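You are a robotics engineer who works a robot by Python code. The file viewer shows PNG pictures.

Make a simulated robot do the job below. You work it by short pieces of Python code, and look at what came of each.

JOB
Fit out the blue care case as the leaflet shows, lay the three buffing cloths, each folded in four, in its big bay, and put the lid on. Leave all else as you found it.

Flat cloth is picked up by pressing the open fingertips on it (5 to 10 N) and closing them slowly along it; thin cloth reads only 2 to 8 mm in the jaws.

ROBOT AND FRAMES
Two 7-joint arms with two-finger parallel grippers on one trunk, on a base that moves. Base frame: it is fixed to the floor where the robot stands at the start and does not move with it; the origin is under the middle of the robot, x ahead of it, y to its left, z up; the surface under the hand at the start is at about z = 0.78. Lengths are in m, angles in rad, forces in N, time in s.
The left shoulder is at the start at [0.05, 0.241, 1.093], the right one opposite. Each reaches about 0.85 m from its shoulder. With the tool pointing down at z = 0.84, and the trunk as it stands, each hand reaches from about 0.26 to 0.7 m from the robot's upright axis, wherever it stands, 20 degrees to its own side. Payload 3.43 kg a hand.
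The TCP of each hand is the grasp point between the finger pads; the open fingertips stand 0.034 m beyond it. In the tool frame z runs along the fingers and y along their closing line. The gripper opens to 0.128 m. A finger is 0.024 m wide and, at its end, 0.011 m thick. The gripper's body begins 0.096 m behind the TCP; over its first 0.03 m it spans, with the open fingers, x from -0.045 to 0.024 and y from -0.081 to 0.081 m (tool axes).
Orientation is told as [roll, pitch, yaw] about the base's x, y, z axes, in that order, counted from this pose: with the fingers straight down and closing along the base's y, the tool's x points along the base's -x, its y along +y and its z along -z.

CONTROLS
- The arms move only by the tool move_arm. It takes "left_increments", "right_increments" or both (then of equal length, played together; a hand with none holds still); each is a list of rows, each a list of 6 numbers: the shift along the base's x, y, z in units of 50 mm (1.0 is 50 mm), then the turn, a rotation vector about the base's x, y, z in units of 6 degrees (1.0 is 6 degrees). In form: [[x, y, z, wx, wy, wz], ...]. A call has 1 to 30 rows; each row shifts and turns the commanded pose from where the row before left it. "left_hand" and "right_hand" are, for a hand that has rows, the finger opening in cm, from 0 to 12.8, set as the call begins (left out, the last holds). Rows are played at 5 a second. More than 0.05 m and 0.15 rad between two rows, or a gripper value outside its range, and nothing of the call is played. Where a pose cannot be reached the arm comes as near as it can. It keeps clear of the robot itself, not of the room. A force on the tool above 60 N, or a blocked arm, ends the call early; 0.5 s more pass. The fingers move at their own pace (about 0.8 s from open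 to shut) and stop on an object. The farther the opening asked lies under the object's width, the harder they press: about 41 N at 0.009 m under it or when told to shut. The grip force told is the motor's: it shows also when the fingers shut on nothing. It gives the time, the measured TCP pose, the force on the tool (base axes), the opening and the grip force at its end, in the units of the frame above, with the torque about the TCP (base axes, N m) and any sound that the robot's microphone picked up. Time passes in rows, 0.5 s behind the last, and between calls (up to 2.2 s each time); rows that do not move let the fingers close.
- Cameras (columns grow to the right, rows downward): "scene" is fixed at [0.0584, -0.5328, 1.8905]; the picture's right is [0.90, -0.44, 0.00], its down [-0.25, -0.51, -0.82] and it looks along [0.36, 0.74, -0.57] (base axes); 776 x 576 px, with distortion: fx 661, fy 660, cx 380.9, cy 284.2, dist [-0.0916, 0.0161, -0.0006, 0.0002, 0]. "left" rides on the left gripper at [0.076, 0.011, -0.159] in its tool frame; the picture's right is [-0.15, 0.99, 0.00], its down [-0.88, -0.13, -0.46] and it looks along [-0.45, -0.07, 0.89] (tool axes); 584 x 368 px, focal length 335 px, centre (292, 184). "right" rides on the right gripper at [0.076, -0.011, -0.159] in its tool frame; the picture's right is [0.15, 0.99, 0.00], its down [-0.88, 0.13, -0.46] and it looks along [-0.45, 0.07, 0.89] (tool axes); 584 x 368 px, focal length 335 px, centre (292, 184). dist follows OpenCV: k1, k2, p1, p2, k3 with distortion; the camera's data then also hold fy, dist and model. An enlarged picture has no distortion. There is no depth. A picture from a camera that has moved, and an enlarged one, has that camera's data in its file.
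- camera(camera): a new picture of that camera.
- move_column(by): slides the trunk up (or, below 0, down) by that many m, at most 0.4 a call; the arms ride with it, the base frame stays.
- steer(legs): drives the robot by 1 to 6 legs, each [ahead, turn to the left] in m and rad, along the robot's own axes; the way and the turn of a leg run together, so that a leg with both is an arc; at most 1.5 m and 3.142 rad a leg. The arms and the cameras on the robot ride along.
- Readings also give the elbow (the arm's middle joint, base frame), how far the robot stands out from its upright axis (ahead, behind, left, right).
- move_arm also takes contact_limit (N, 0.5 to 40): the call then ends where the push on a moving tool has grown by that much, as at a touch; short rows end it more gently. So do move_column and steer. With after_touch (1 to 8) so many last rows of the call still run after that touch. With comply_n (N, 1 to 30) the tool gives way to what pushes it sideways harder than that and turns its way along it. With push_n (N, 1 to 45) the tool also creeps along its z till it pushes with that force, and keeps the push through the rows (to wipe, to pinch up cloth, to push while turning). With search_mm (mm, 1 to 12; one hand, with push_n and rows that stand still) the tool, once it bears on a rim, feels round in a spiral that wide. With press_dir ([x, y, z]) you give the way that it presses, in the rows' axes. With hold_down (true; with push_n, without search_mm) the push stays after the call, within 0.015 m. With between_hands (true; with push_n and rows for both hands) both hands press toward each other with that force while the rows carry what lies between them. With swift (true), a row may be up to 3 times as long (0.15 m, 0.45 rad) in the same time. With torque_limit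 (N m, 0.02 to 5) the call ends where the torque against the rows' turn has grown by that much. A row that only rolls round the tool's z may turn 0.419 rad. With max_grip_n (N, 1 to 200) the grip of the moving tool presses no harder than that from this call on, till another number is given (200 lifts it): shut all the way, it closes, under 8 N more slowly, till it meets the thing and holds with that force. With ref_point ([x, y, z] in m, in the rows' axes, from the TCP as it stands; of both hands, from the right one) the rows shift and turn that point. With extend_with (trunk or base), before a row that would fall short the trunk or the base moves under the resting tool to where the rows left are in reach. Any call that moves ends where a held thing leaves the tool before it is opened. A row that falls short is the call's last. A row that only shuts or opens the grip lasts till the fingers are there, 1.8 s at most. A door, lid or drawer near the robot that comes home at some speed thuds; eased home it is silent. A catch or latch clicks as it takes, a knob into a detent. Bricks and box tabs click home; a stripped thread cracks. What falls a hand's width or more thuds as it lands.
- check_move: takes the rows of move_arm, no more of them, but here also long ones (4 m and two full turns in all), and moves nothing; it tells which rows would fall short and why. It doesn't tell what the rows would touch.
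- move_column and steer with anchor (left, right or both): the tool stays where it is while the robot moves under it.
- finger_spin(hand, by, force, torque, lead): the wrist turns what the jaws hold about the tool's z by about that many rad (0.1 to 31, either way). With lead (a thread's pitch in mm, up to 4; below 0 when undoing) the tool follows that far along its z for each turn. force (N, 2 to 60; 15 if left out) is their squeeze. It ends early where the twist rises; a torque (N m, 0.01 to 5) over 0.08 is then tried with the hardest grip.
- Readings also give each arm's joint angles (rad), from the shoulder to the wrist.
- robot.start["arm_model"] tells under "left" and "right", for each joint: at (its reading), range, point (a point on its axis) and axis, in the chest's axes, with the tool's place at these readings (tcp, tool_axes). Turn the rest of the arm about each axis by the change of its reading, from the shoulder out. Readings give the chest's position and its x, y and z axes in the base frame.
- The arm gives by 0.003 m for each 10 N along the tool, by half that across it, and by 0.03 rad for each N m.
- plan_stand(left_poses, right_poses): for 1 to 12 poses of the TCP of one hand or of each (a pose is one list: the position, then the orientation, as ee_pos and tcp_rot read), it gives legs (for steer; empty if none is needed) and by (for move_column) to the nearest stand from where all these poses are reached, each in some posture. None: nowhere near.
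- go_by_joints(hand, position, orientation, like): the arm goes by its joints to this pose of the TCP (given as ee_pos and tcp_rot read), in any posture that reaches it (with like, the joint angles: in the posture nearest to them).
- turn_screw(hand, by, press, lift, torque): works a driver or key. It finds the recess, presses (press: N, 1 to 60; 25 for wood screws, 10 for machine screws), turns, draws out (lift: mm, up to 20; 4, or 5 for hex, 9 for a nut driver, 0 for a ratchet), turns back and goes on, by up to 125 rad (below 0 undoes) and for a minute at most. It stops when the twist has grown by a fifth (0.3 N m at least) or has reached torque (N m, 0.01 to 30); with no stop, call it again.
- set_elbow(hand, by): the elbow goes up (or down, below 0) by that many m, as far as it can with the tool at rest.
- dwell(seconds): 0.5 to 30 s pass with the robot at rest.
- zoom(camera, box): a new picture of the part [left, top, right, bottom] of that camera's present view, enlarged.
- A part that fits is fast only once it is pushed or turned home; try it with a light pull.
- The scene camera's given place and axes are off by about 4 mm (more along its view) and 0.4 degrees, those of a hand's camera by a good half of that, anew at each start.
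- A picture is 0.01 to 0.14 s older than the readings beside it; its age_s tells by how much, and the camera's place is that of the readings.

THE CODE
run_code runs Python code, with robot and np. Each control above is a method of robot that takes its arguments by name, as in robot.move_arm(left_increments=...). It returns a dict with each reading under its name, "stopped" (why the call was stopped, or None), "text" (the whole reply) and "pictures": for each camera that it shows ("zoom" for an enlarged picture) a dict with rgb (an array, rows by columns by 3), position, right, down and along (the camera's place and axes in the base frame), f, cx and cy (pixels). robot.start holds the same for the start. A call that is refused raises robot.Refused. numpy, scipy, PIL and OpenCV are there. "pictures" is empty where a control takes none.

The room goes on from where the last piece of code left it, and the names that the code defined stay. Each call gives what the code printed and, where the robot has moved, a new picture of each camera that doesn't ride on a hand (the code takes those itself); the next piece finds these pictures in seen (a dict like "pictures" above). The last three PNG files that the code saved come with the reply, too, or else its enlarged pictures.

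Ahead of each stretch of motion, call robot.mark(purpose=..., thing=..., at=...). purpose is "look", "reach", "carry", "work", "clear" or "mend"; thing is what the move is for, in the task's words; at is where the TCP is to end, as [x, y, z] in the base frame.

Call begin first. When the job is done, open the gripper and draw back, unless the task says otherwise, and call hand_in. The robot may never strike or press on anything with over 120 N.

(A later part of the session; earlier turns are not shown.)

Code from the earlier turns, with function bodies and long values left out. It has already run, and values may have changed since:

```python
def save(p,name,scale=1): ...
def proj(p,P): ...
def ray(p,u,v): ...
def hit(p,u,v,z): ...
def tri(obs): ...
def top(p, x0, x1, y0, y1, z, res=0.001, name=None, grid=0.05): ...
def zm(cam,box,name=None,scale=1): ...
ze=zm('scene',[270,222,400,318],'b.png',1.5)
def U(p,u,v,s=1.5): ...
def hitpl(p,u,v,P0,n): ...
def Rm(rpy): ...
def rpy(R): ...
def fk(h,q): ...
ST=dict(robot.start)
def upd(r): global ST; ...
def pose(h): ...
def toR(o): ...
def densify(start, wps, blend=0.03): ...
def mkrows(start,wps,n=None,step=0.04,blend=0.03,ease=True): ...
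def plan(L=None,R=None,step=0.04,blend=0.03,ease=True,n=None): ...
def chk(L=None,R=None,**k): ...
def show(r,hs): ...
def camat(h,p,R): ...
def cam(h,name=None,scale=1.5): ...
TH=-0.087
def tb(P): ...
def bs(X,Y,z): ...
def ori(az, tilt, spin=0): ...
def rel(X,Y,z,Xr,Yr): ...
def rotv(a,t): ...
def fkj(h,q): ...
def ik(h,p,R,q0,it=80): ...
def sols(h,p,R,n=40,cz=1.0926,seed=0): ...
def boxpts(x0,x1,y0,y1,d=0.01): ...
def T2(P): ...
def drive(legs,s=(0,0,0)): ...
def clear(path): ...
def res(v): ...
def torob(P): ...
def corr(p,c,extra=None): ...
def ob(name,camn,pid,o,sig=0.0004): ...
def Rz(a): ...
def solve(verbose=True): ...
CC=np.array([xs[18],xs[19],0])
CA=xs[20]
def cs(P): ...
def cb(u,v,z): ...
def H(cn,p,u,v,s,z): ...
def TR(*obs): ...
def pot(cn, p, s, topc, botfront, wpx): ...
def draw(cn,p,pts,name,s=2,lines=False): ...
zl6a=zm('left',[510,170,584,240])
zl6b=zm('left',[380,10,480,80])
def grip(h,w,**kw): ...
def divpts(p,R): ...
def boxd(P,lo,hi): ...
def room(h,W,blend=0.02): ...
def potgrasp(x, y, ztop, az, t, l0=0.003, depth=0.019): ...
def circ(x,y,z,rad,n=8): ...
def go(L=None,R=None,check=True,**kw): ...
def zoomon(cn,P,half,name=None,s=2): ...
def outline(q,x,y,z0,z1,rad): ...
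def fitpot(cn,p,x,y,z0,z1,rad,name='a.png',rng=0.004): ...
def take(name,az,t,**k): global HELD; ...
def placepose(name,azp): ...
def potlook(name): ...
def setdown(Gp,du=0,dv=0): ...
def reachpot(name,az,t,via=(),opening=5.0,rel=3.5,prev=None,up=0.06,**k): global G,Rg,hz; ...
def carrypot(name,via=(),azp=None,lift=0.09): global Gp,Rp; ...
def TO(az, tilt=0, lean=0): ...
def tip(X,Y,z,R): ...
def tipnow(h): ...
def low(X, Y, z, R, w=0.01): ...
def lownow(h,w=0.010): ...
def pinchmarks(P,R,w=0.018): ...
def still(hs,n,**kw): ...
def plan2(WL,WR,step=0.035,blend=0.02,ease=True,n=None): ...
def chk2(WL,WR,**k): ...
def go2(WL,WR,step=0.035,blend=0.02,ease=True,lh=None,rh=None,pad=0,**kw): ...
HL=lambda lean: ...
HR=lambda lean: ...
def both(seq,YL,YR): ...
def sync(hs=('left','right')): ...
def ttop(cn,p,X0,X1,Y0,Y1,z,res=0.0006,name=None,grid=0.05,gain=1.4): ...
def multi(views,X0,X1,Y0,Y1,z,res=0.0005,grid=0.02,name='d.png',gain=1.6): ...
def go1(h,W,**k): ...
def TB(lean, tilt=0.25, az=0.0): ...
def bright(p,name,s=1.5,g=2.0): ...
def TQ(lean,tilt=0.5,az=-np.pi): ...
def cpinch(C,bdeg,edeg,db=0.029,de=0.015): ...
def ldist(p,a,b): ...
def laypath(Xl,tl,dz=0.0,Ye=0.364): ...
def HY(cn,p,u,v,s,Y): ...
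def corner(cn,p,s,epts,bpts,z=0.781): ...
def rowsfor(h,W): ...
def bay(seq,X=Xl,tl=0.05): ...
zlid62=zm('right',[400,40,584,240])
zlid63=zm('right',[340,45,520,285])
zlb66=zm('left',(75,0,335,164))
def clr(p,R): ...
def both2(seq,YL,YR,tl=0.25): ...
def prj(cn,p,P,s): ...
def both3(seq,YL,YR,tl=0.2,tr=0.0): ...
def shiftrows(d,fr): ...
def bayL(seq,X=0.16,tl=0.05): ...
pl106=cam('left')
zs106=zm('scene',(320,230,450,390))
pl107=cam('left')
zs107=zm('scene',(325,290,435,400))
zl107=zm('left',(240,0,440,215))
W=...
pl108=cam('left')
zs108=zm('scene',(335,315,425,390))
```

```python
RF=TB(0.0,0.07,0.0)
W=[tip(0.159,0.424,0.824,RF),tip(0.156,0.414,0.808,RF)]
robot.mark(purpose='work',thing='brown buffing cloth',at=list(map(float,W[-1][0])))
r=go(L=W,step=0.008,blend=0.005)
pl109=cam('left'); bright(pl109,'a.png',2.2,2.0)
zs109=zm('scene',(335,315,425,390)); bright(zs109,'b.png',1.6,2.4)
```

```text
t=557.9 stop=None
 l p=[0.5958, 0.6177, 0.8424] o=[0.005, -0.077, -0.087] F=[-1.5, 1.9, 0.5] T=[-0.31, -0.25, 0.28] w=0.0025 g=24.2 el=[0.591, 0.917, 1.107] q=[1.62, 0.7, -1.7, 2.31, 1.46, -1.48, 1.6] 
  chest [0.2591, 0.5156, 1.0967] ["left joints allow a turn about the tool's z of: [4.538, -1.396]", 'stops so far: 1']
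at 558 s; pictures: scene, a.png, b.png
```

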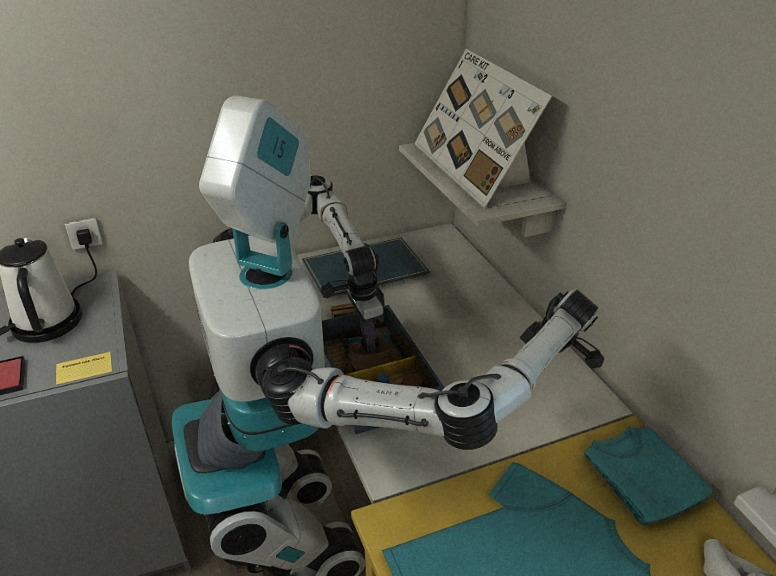

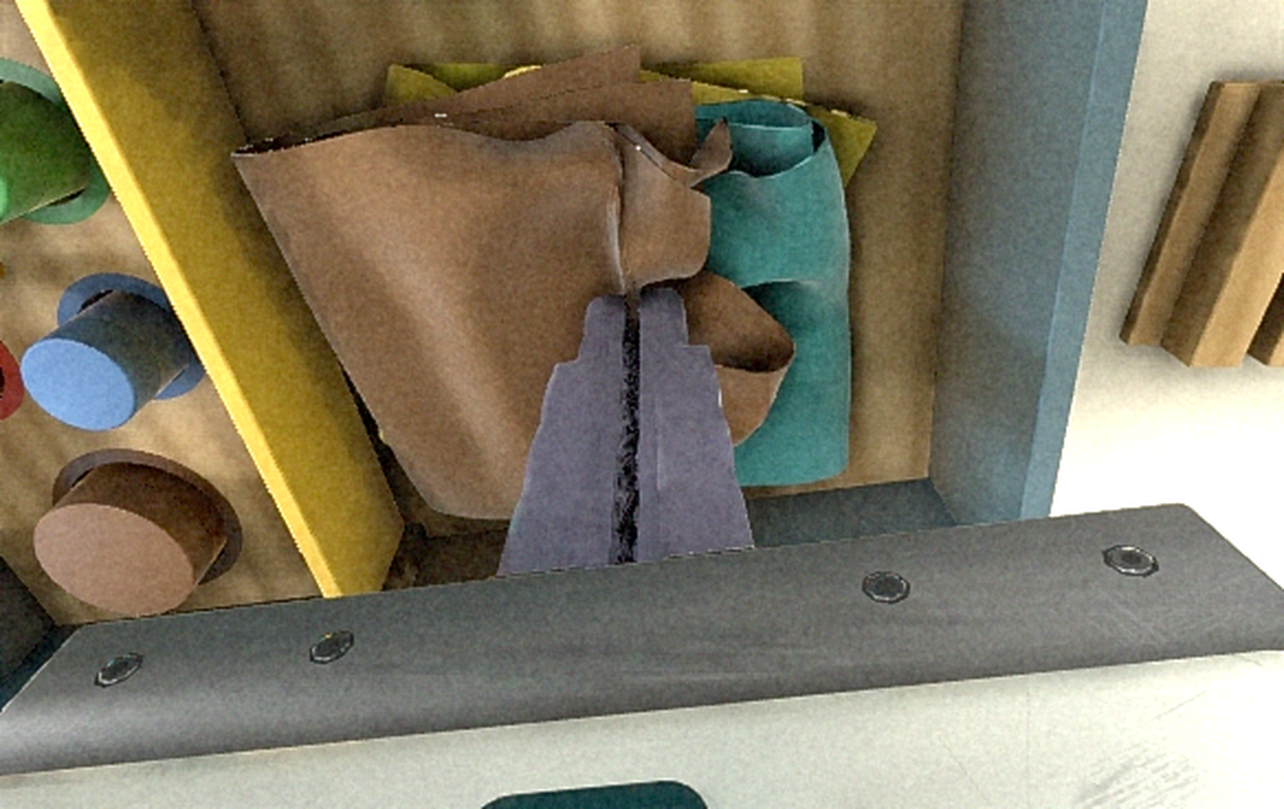

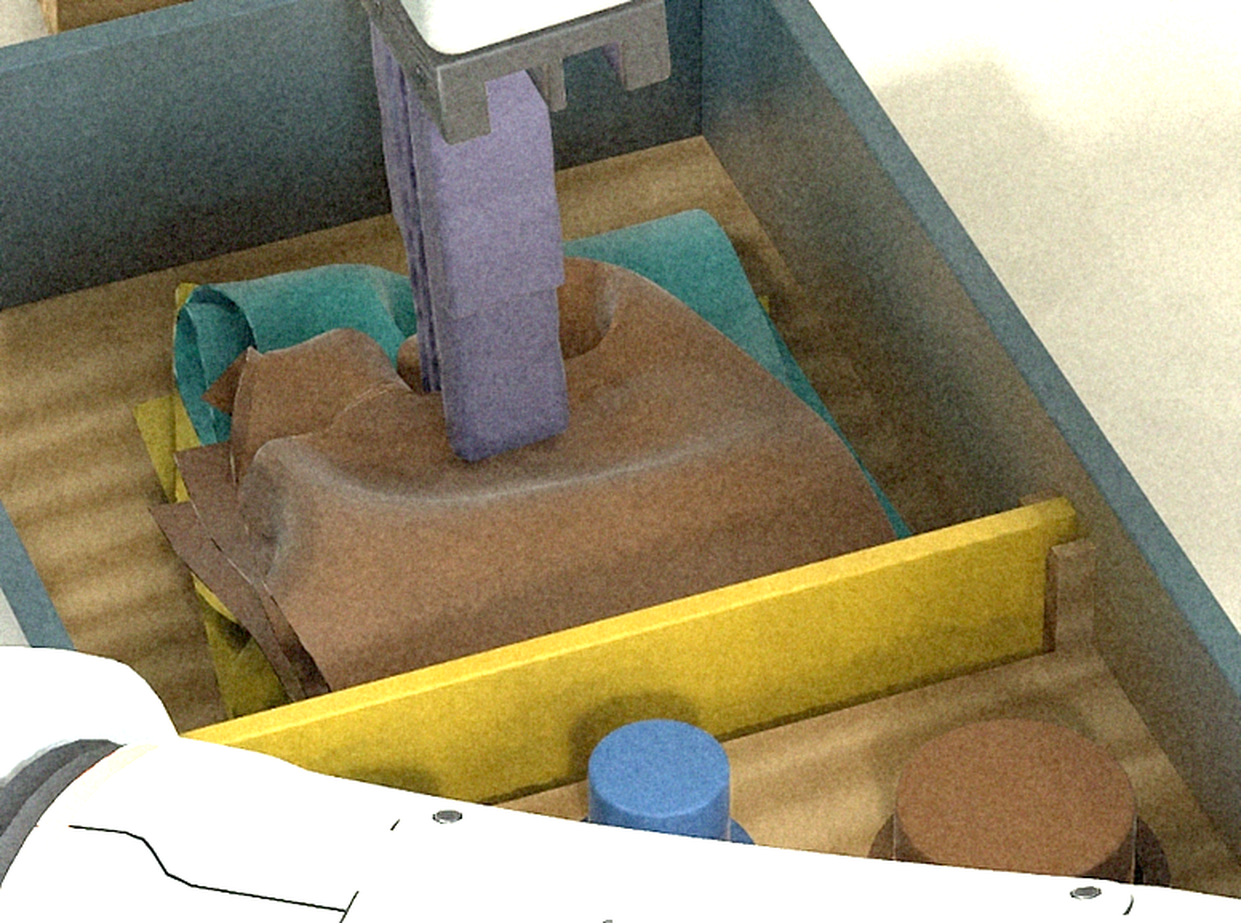

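```python
W=[tip(0.155,0.419,0.803,RF)]
robot.mark(purpose='clear',thing='brown buffing cloth',at=list(map(float,bs(0.16,0.43,0.93))))
r=go(L=W,step=0.004,lh=2.8)
pl110=cam('left'); bright(pl110,'c.png',1.6,2.0)
W=[tip(0.155,0.42,0.85,RF),tip(0.165,0.435,0.90,TB(0.03,0.08,0.0))]
r=go(L=W,step=0.022)
pl111=cam('left'); bright(pl111,'a.png',2.2,1.9)
zs111=zm('scene',(335,315,425,390)); bright(zs111,'b.png',1.6,2.4)
```

```text
t=558.7 stop=None
 l p=[0.5959, 0.6225, 0.8377] o=[0.007, -0.068, -0.087] F=[0.3, 2.7, 0.3] T=[-0.4, 0.06, 0.27] w=0.0283 g=0.0 el=[0.589, 0.921, 1.104] q=[1.61, 0.72, -1.7, 2.31, 1.45, -1.48, 1.59] 
  chest [0.2591, 0.5157, 1.0967] ["left joints allow a turn about the tool's z of: [4.538, -1.396]", 'stops so far: 1']
t=560.4 stop=None
 l p=[0.606, 0.6368, 0.9347] o=[0.033, -0.084, -0.092] F=[0.4, 1.2, -2.2] T=[-0.04, -0.01, -0.12] w=0.0283 g=0.0 el=[0.576, 0.931, 1.154] q=[1.81, 0.76, -1.54, 2.27, 1.74, -1.64, 1.51] 
  chest [0.2591, 0.5155, 1.0968] ["left joints allow a turn about the tool's z of: [4.538, -1.571]", 'stops so far: 1']
at 560 s; pictures: scene, c.png, a.png, b.png
```

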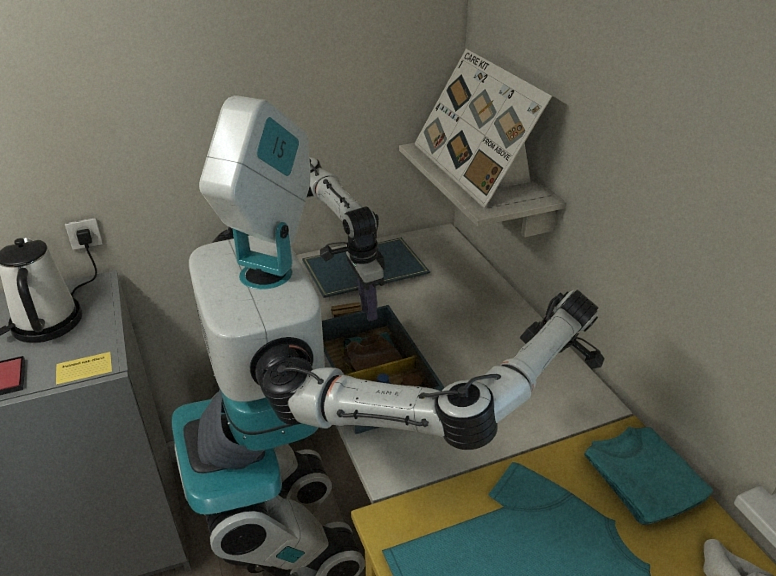

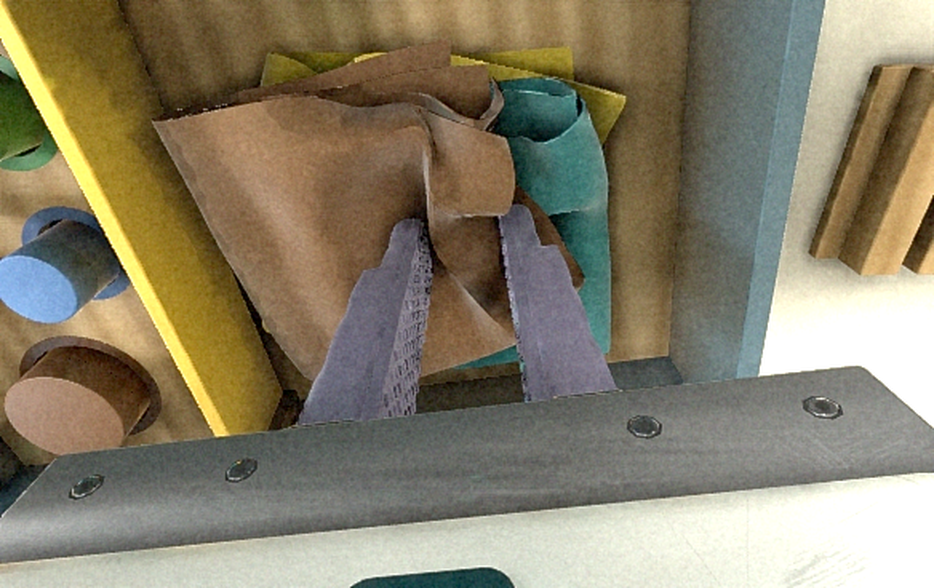

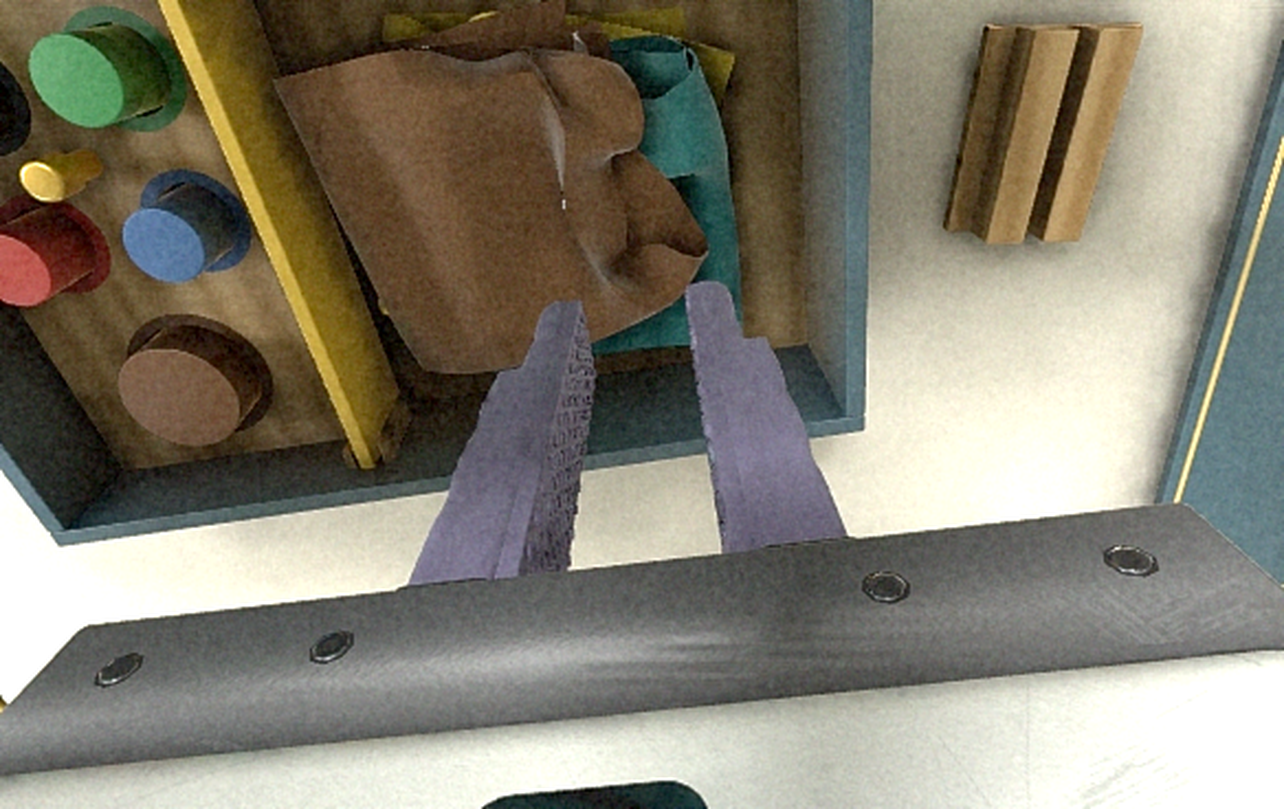

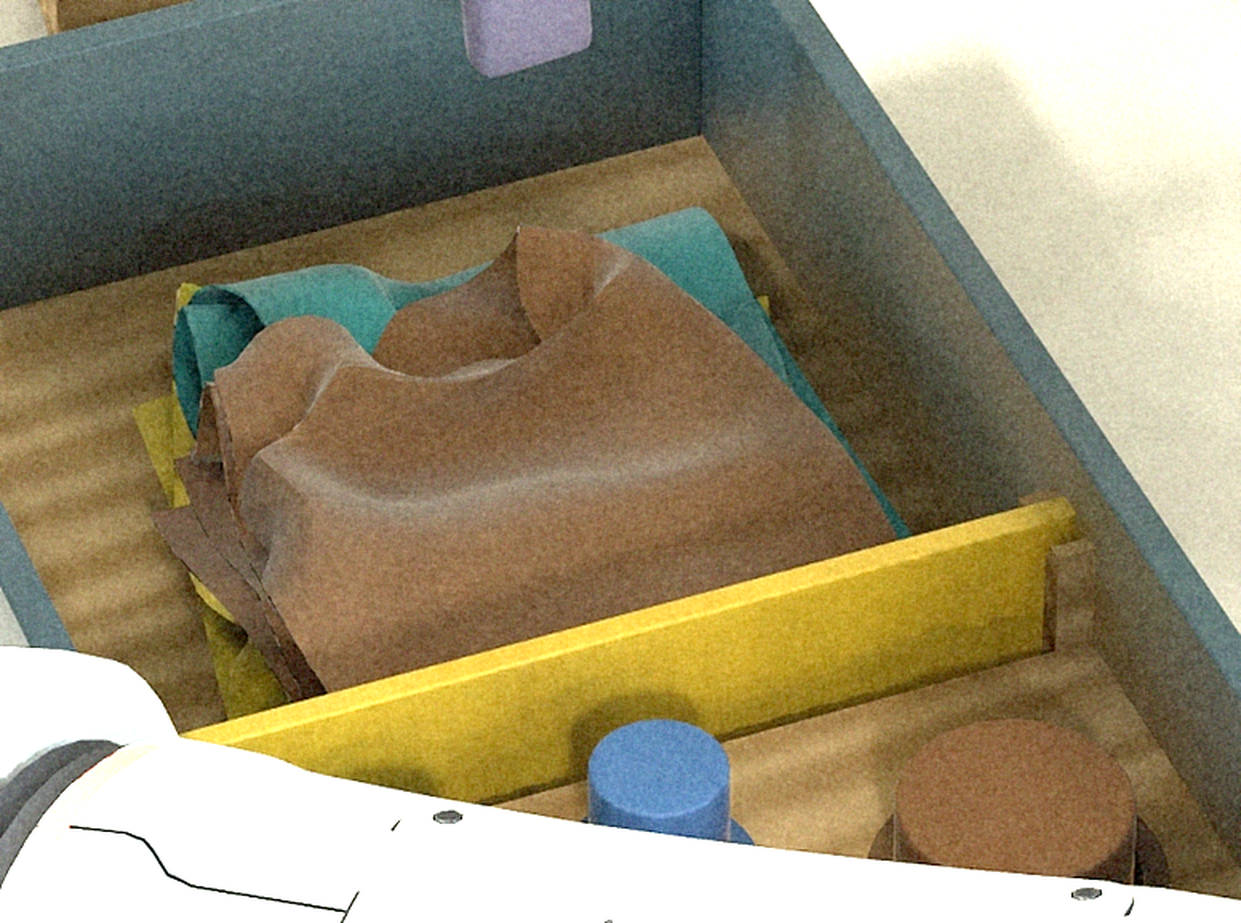

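```python
for n,(a,b) in dict(cup=((707,254),(519,226)),cupin=((612,281),(545,345)),hump=((636,120),(305,317)),ridge=((528,57),(268,455)),lowc=((563,1),(153,511)),c2=((576,32),(213,383))).items():
    t=TR(('left',pl111,*a,2.2),('scene',zs111,*b,1.6)); print(n,np.round(tb(t[0]),3),np.round(t[1],1).tolist())
zl111=zm('left',(110,0,350,180)); bright(zl111,'a.png',2.2,2.4)
zr111=zm('right',(225,190,345,270)); bright(zr111,'b.png',2,2.6)
```

```text
cup [0.179 0.463 0.812] [[0.1, 0.6], [-1.4, 0.8]]
cupin [0.176 0.424 0.815] [[-1.0, -6.9], [15.6, -9.0]]
hump [0.124 0.442 0.82 ] [[-0.0, 1.0], [-2.1, 0.6]]
ridge [0.101 0.409 0.816] [[0.0, 4.4], [-9.0, 1.8]]
lowc [0.084 0.424 0.796] [[0.0, -0.6], [1.3, -0.2]]
c2 [0.096 0.427 0.823] [[-0.2, 4.8], [-9.2, 1.5]]
at 560 s; pictures: a.png, b.png
```

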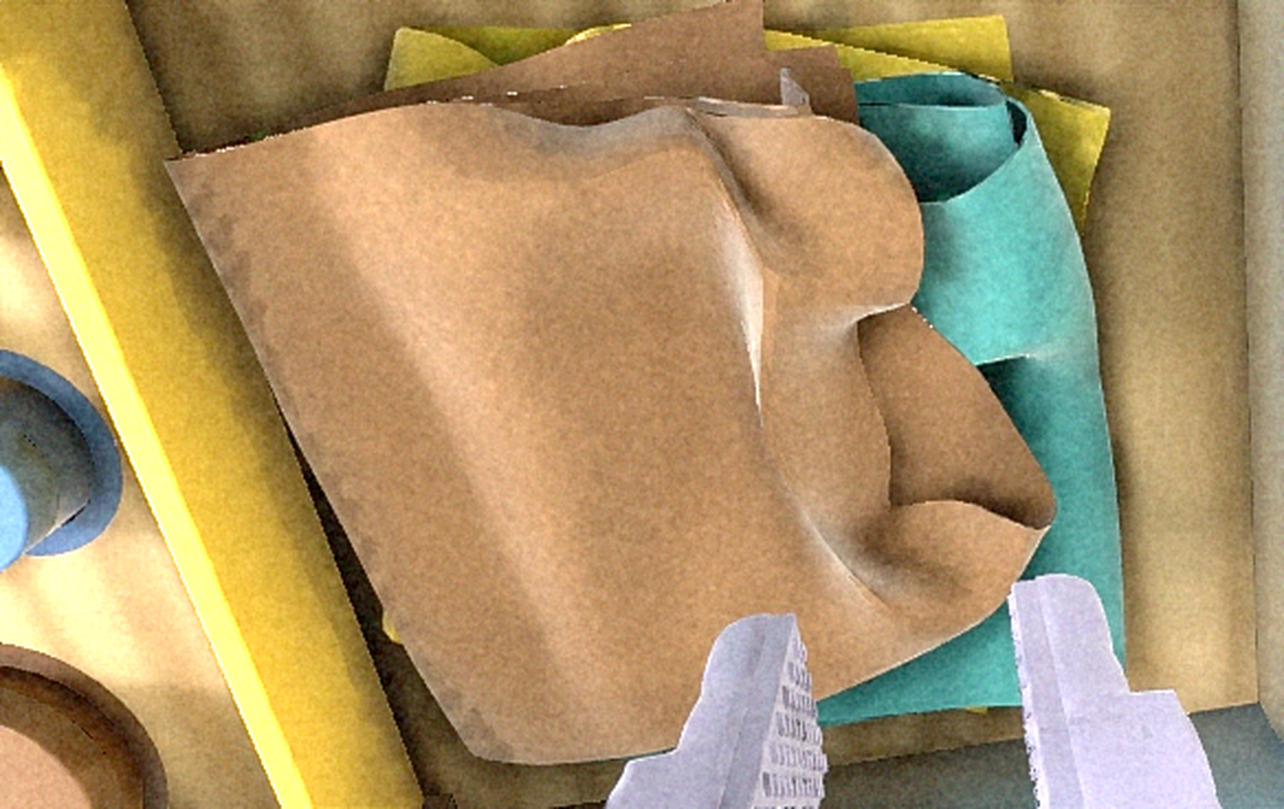

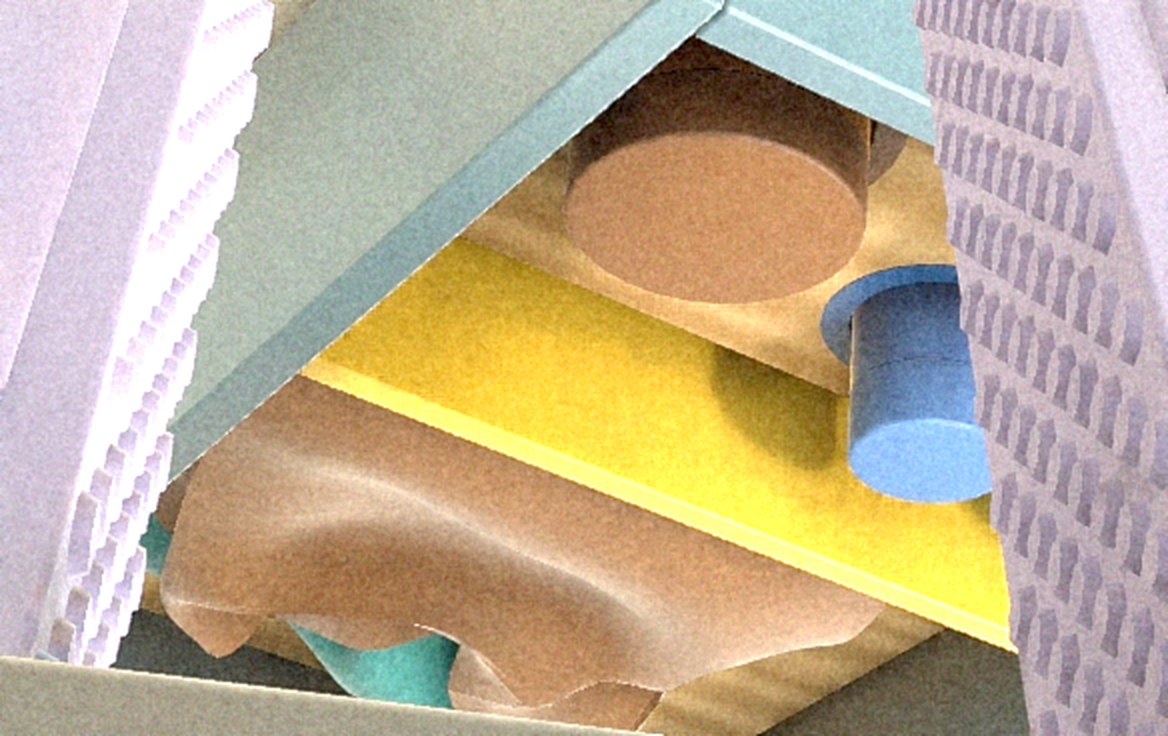

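```python
bright(zlid62,'a.png',2,1.6); bright(zl6b,'b.png',2,1.6); bright(ze,'c.png',1.5,1.6)
print([np.round(tb(np.array([*p,0.79])),4) for p in [(0.6047,1.1128),(0.5873,0.8982),(0.9198,0.8713),(0.9381,1.0867),(0.7627,0.9929)]],TH,CA,tb(np.array([*CC[:2],0.85])))
print([np.round(tb(p['position']),3) for p in (zlid62,zlid63,zl6a,zl6b)])
```

```text
[array([0.1188, 0.9076, 0.79  ]), array([0.1201, 0.6923, 0.79  ]), array([0.4537, 0.6943, 0.79  ]), array([0.4532, 0.9105, 0.79  ]), array([0.2866, 0.8018, 0.79  ])] -0.087 -0.0865891163550389 [0.1397 0.3478 0.85  ]
[array([0.081, 0.257, 1.228]), array([0.081, 0.383, 1.041]), array([0.085, 0.625, 1.048]), array([0.085, 0.625, 1.048])]
at 560 s; pictures: a.png, b.png, c.png
```

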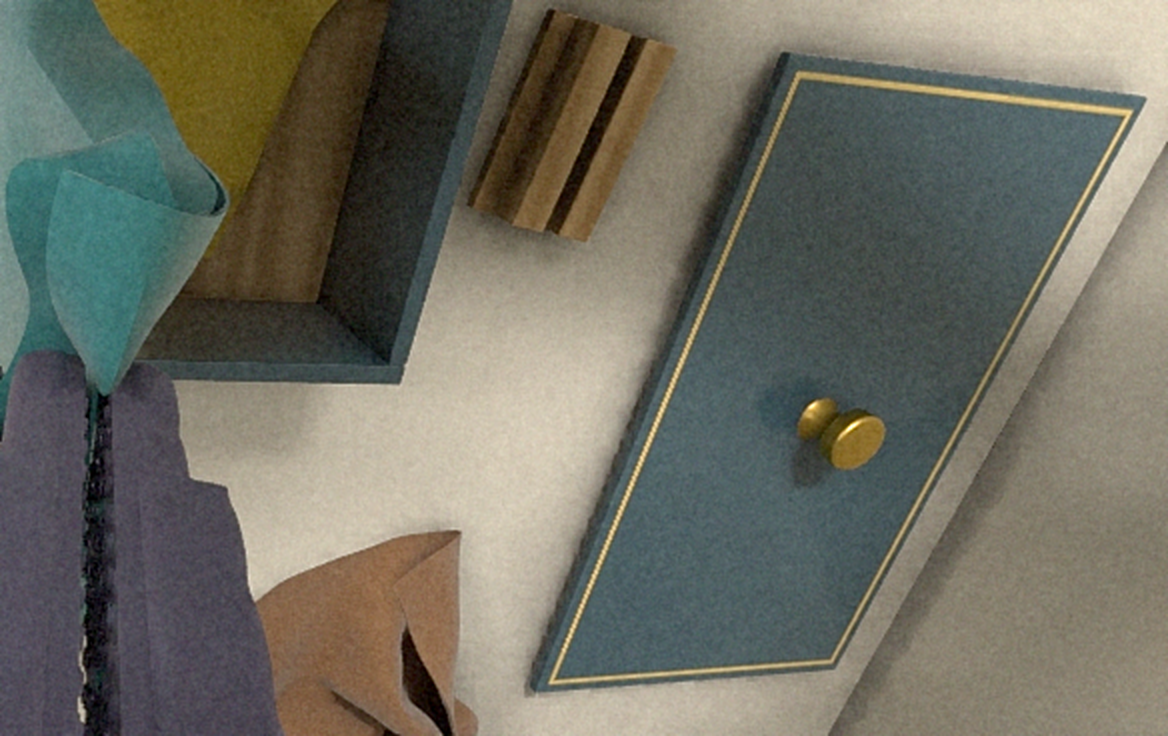

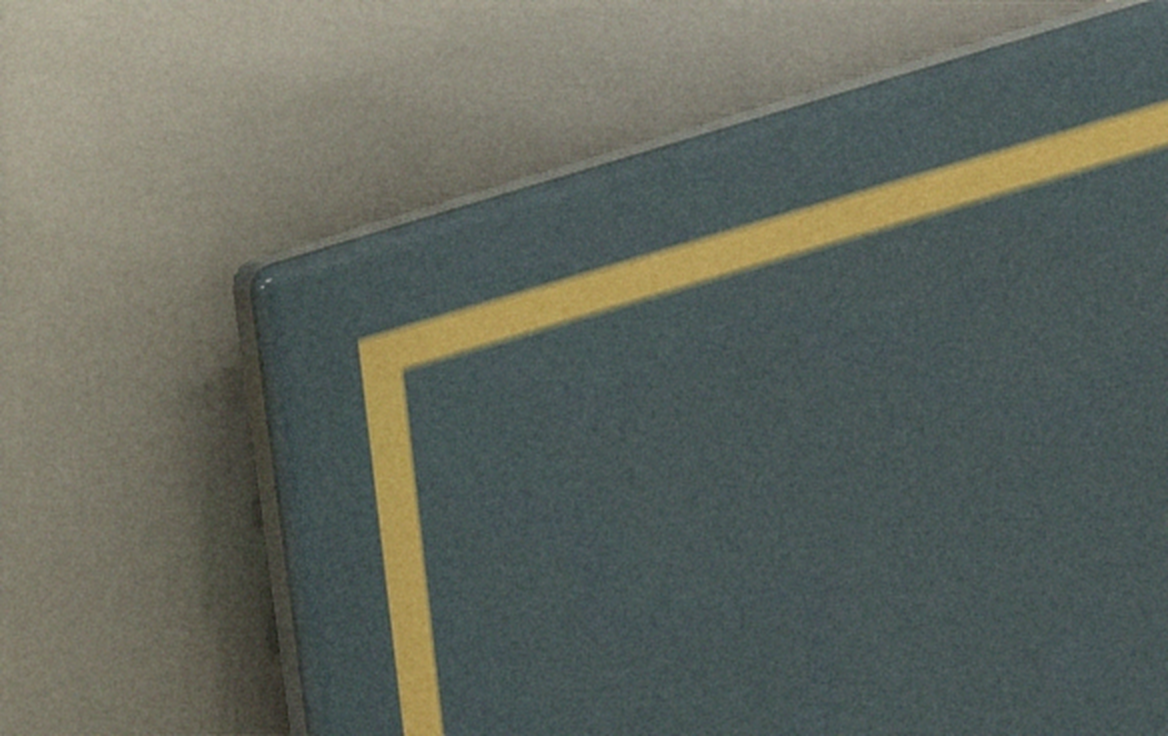

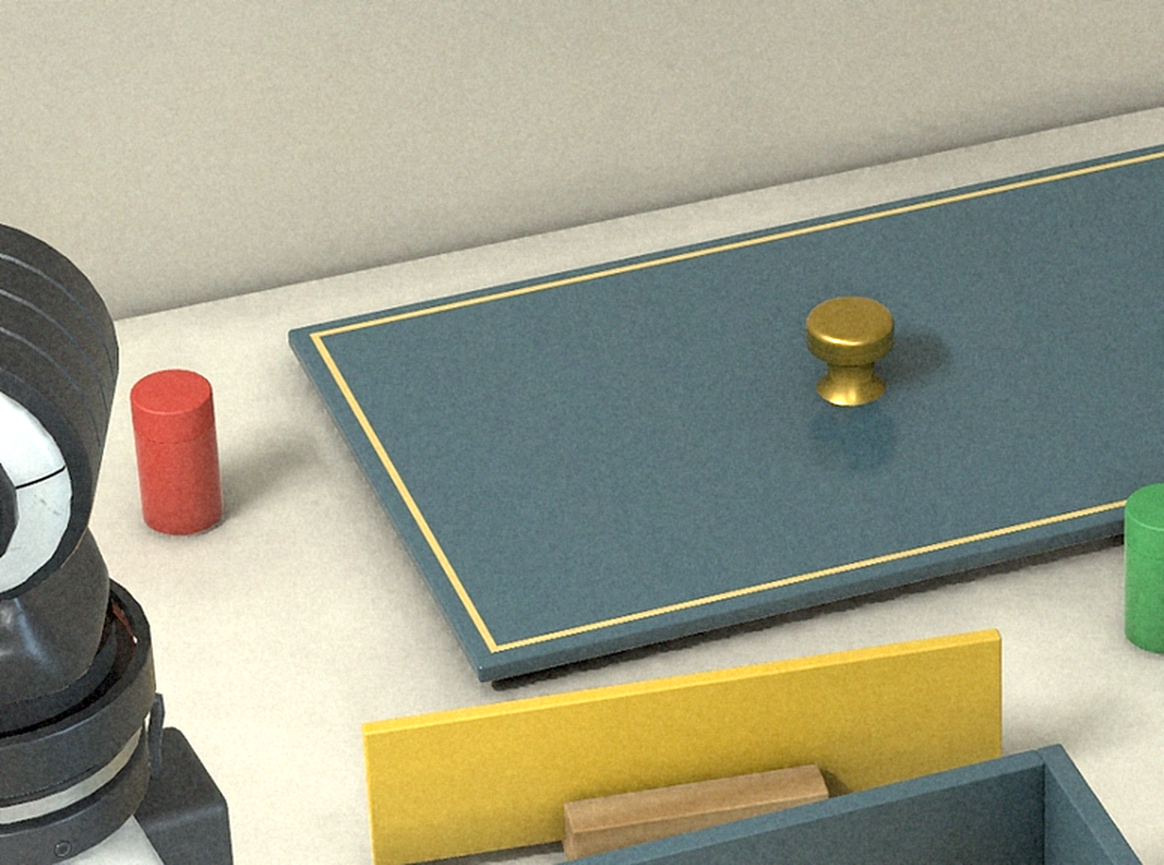

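```python
for n,obs in dict(fNL=(('right',zlid62,1133,111,2),('scene',ze,310,335,1.5)),fNR=(('right',zlid62,796,71,2),('scene',ze,492,652,1.5)),top=(('right',zlid62,858,442,2),('scene',ze,850,321,1.5)),base=(('right',zlid62,818,419,2),('scene',ze,851,388,1.5)),fFR=(('right',zlid62,548,686,2),('left',zlb66,1143,259,2.2),('scene',zs106,866,236,1.6)),fFL=(('right',zlid62,836,668,2),('scene',zs106,711,48,1.6))).items():
    t=TR(*obs); print(n,np.round(tb(t[0]),4),np.round(t[1],1).tolist())
a=H('scene',ze,806,330,1.5,0.82); b=H('scene',ze,894,330,1.5,0.82); print('head dia',np.linalg.norm(a-b))
print(tb(H('scene',ze,850,345,1.5,0.822)), [ (z,np.round(tb(H('scene',ze,852,366,1.5,z)),4).tolist()) for z in (0.808,0.812,0.816)])
print(ST['left_joints'] if 'left_joints' in ST else [k for k in ST])
```

```text
fNL [0.126  0.908  0.7893] [[-1.1, -0.1], [-0.5, -1.5]]
fNR [0.1275 0.7035 0.7896] [[-0.1, 0.1], [-0.1, -0.1]]
top [0.2941 0.8229 0.8047] [[-0.1, 0.2], [-0.4, 0.2]]
base [0.2959 0.8277 0.774 ] [[0.0, -0.0], [0.0, -0.0]]
fFR [0.4501 0.7029 0.7926] [[-1.2, -0.4], [0.1, -1.0], [-0.2, -1.6]]
fFL [0.4472 0.9036 0.7965] [[-1.8, -0.9], [-0.3, -2.3]]
head dia 0.029629520958885054
[0.2799 0.7834 0.822 ] [(0.808, [0.2834, 0.7914, 0.808]), (0.812, [0.2813, 0.7856, 0.812]), (0.816, [0.2792, 0.7798, 0.816])]
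['stopped', 'text', 'clock', 'left_ee_pos', 'left_tcp_rot', 'left_wrist_force', 'left_ft_torque', 'left_width', 'left_gripper_force', 'left_joint angles', 'left_elbow', 'right_ee_pos', 'right_tcp_rot', 'right_wrist_force', 'right_ft_torque', 'right_width', 'right_gripper_force', 'right_joint angles', 'right_elbow', 'trunk travel left (down, up)', 'robot x, y, heading', 'stands out', 'chest position', 'chest axes', 'pictures', 'arm_model', "left joints allow a turn about the tool's z of", "right joints allow a turn about the tool's z of", 'stops so far', 'stopped in leg 1', 'left_mean force', 'right_mean force', 'stopped in row 11 (left hand)', 'stopped in row 9 (left hand)', 'left hand out of reach, approached as far as the arm can', 'stopped in row 7 (left hand)']
at 560 s; pictures: none, as the robot has not moved
```

```python
print([np.round(tb(H('left',pl111,u,v,2.2,0.85)),4).tolist() for u,v in [(60,546),(866,431)]],[np.round(tb(H('left',pl106,u,v,2.2,0.85)),4).tolist() for u,v in [(333,301),(818,283)]])
print([np.round(tb(H('left',pl106,u,v,2.2,0.792)),4).tolist() for u,v in [(1097,503),(1199,1)]],np.round(tb(H('left',zlb66,1143,259,2.2,0.792)),4))
RK=TO(0.0,0.0,0.0)
W=[tip(0.20,0.55,0.915,TB(0.04,0.06,0)),tip(0.27,0.74,0.895,TB(0.03,0.02,0)),tip(0.2866,0.802,0.855,RK)]
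W2=[tip(0.2866,0.802,0.798,RK)]
print(chk(L=W+W2),room('left',W+W2))
print(tb(np.array(ST['left_elbow'])))
```

```text
[[0.2465, 0.1816, 0.85], [0.2471, 0.5152, 0.85]] [[0.2472, 0.1786, 0.85], [0.2473, 0.5143, 0.85]]
[[0.447, 0.7019, 0.792], [0.1291, 0.6985, 0.792]] [0.451  0.7025 0.792 ]
every row is in reach {'wallL': 0.036}
[0.106  0.7239 1.154 ]
at 560 s; pictures: scene
```

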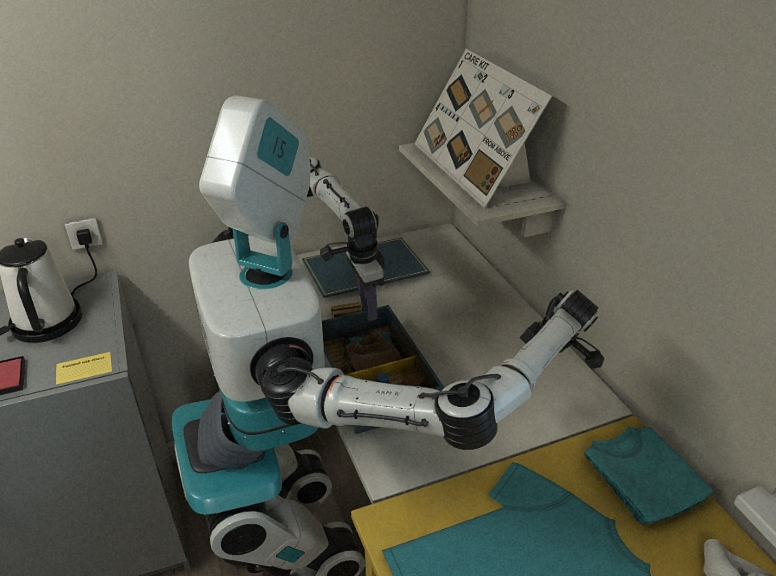

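```python
sync(['left'])
robot.mark(purpose='reach',thing='lid',at=list(map(float,W2[-1][0])))
r=go(L=W,step=0.035,lh=5.2,max_grip_n=200)
pl112=cam('left'); bright(pl112,'a.png',2.2,1.4)
zl112=zm('left',(230,60,350,136)); bright(zl112,'b.png',2,1.4)
```

```text
t=563.5 stop=None
 l p=[0.7617, 0.9921, 0.8894] o=[0.007, 0.0, -0.085] F=[-1.0, 1.4, -2.0] T=[-0.2, -0.2, 0.1] w=0.0524 g=0.1 el=[0.464, 1.031, 1.108] q=[1.68, 1.26, -1.62, 1.38, 1.59, -1.63, 0.12] 
  chest [0.2591, 0.5155, 1.0963] ["left joints allow a turn about the tool's z of: [2.967, -2.793]", 'stops so far: 1']
at 563 s; pictures: scene, a.png, b.png
```

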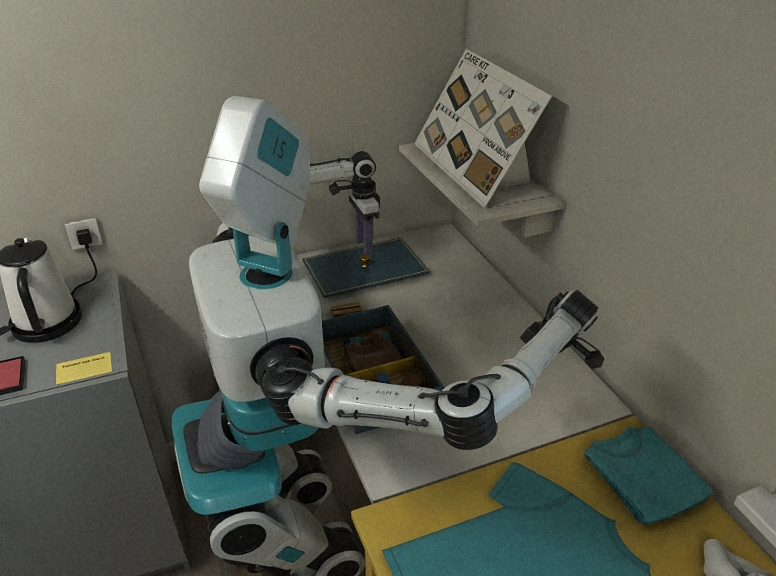

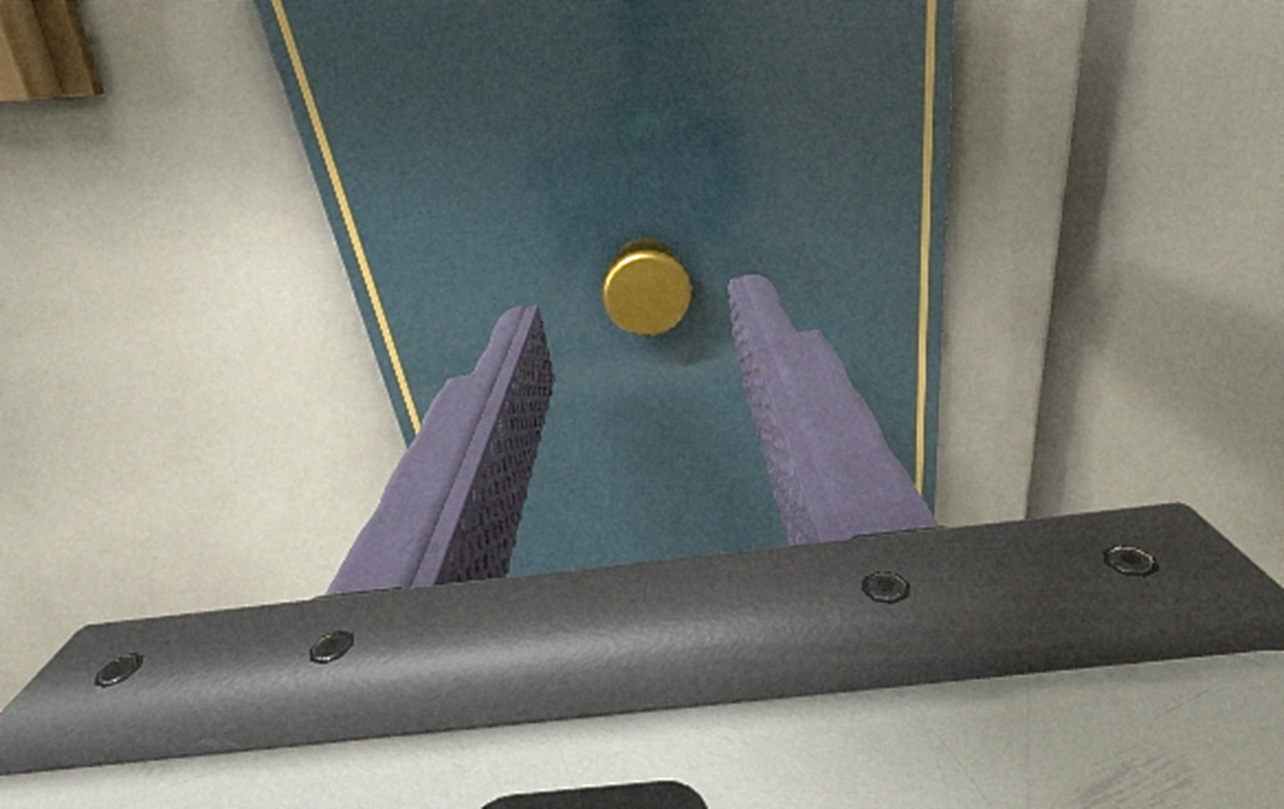

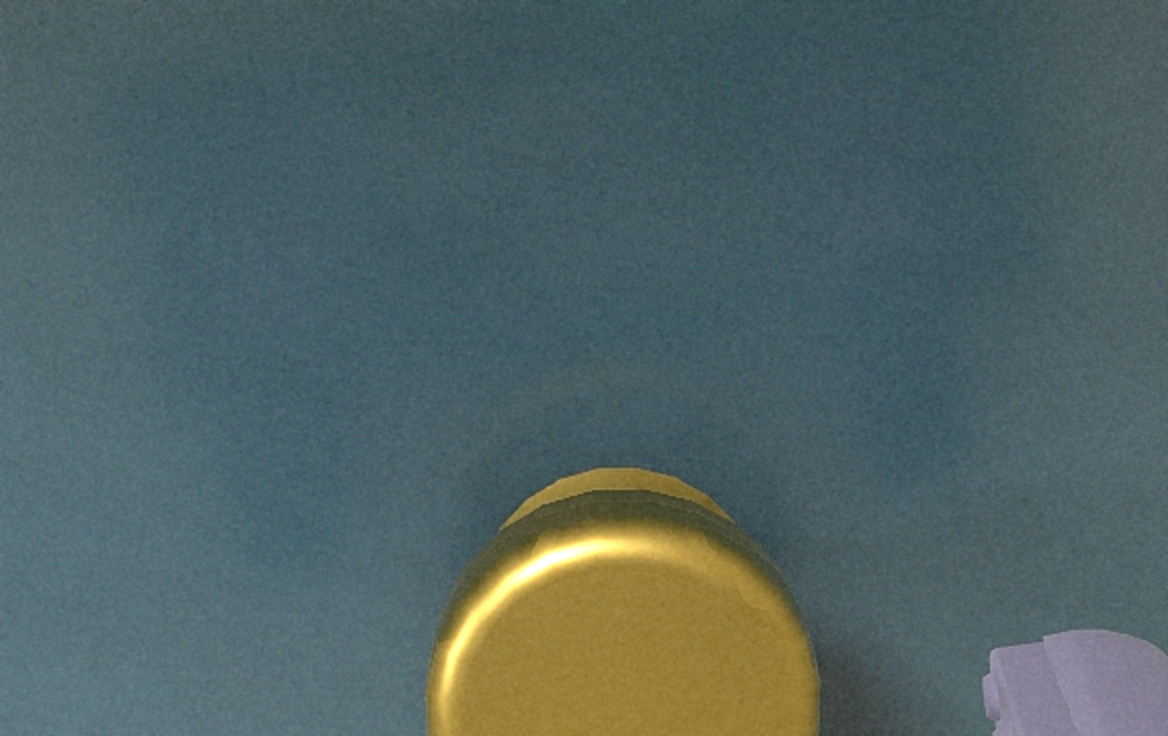

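```python
t=TR(('left',pl112,647,294,2.2),('scene',ze,850,321,1.5),('right',zlid62,858,442,2)); print(np.round(tb(t[0]),4),np.round(t[1],1).tolist())
print('top',np.round(tb(H('left',pl112,647,294,2.2,0.8205)),4),'dia',np.linalg.norm(H('left',pl112,603,292,2.2,0.817)-H('left',pl112,692,290,2.2,0.817)))
def goldlines(p,z,vmax=(185,215)):
    im=p['rgb'].astype(float); g=np.clip(im[...,0]-im[...,2]-15,0,None); out=[]
    for (u0,u1),vm in zip(((100,205),(400,445)),vmax):
        P=[]
        for v in range(3,vm,2):
            row=g[v,u0:u1]; k=int(row.argmax())
            if row[k]<25: continue
            a,b=max(k-5,0),k+6; w=row[a:b]; u=u0+(w*np.arange(a,a+len(w))).sum()/w.sum()
            P.append(tb(H('left',p,u,v,1,z))[:2])
        out.append(np.array(P))
    return out
for z in (0.790,0.792):
    for P in goldlines(pl112,z):
        k,c=np.polyfit(P[:,0]-0.2866,P[:,1],1); print(z,len(P),'Y at centre %.4f slope %.4f'%(c,k),'rms %.4f'%np.std(P[:,1]-k*(P[:,0]-0.2866)-c))
```

```text
[0.2869 0.8033 0.8186] [[0.0, -0.3], [-0.6, -0.9], [-0.8, 0.2]]
top [0.2865 0.8033 0.8205] dia 0.02939610620060867
0.79 91 Y at centre 0.7025 slope 0.0061 rms 0.0000
0.79 106 Y at centre 0.9036 slope 0.0071 rms 0.0001
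0.792 91 Y at centre 0.7033 slope 0.0061 rms 0.0000
0.792 106 Y at centre 0.9028 slope 0.0071 rms 0.0001
at 563 s; pictures: none, as the robot has not moved
```

```python
sync(['left']); print(tipnow('left'))
W=[tip(0.2868,0.8032,0.83,RK),tip(0.2868,0.8032,0.7975,RK)]
robot.mark(purpose='reach',thing='lid',at=list(map(float,W[-1][0])))
r=go(L=W,step=0.016,blend=0.005); print(tipnow('left'))
r=grip('left',0.0); print(tipnow('left'))
pl113=cam('left'); bright(pl113,'a.png',2.2,1.4)
PG,RG=pose('left')
for P in goldlines(pl113,0.792,(150,215)):
    if len(P)>5:
        k,c=np.polyfit(P[:,0]-0.2866,P[:,1],1); print(len(P),'Y at centre %.4f slope %.4f'%(c,k),'rms %.4f'%np.std(P[:,1]-k*(P[:,0]-0.2866)-c))
```

```text
[0.2857 0.8012 0.8554]
t=564.9 stop=None
 l p=[0.7625, 0.9939, 0.8319] o=[0.009, -0.002, -0.085] F=[-2.6, 2.2, -0.2] T=[-0.33, -0.37, 0.17] w=0.0524 g=0.0 el=[0.465, 1.031, 1.093] q=[1.56, 1.26, -1.64, 1.38, 1.57, -1.48, 0.11] 
  chest [0.2591, 0.5157, 1.0963] ["left joints allow a turn about the tool's z of: [2.967, -2.793]", 'stops so far: 1']
[0.2864 0.8031 0.7979]
t=565.6 stop=None
 l p=[0.7625, 0.9939, 0.832] o=[0.01, -0.002, -0.085] F=[-2.4, 2.5, 0.2] T=[-0.18, -0.4, 0.16] w=0.0291 g=41.0 el=[0.465, 1.031, 1.093] q=[1.56, 1.26, -1.64, 1.38, 1.57, -1.48, 0.12] 
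  chest [0.2591, 0.5156, 1.0963] ["left joints allow a turn about the tool's z of: [2.967, -2.793]", 'stops so far: 1']
[0.2864 0.8032 0.798 ]
44 Y at centre 0.7029 slope 0.0013 rms 0.0002
25 Y at centre 0.9004 slope 0.0360 rms 0.0000
at 566 s; pictures: scene, a.png
```

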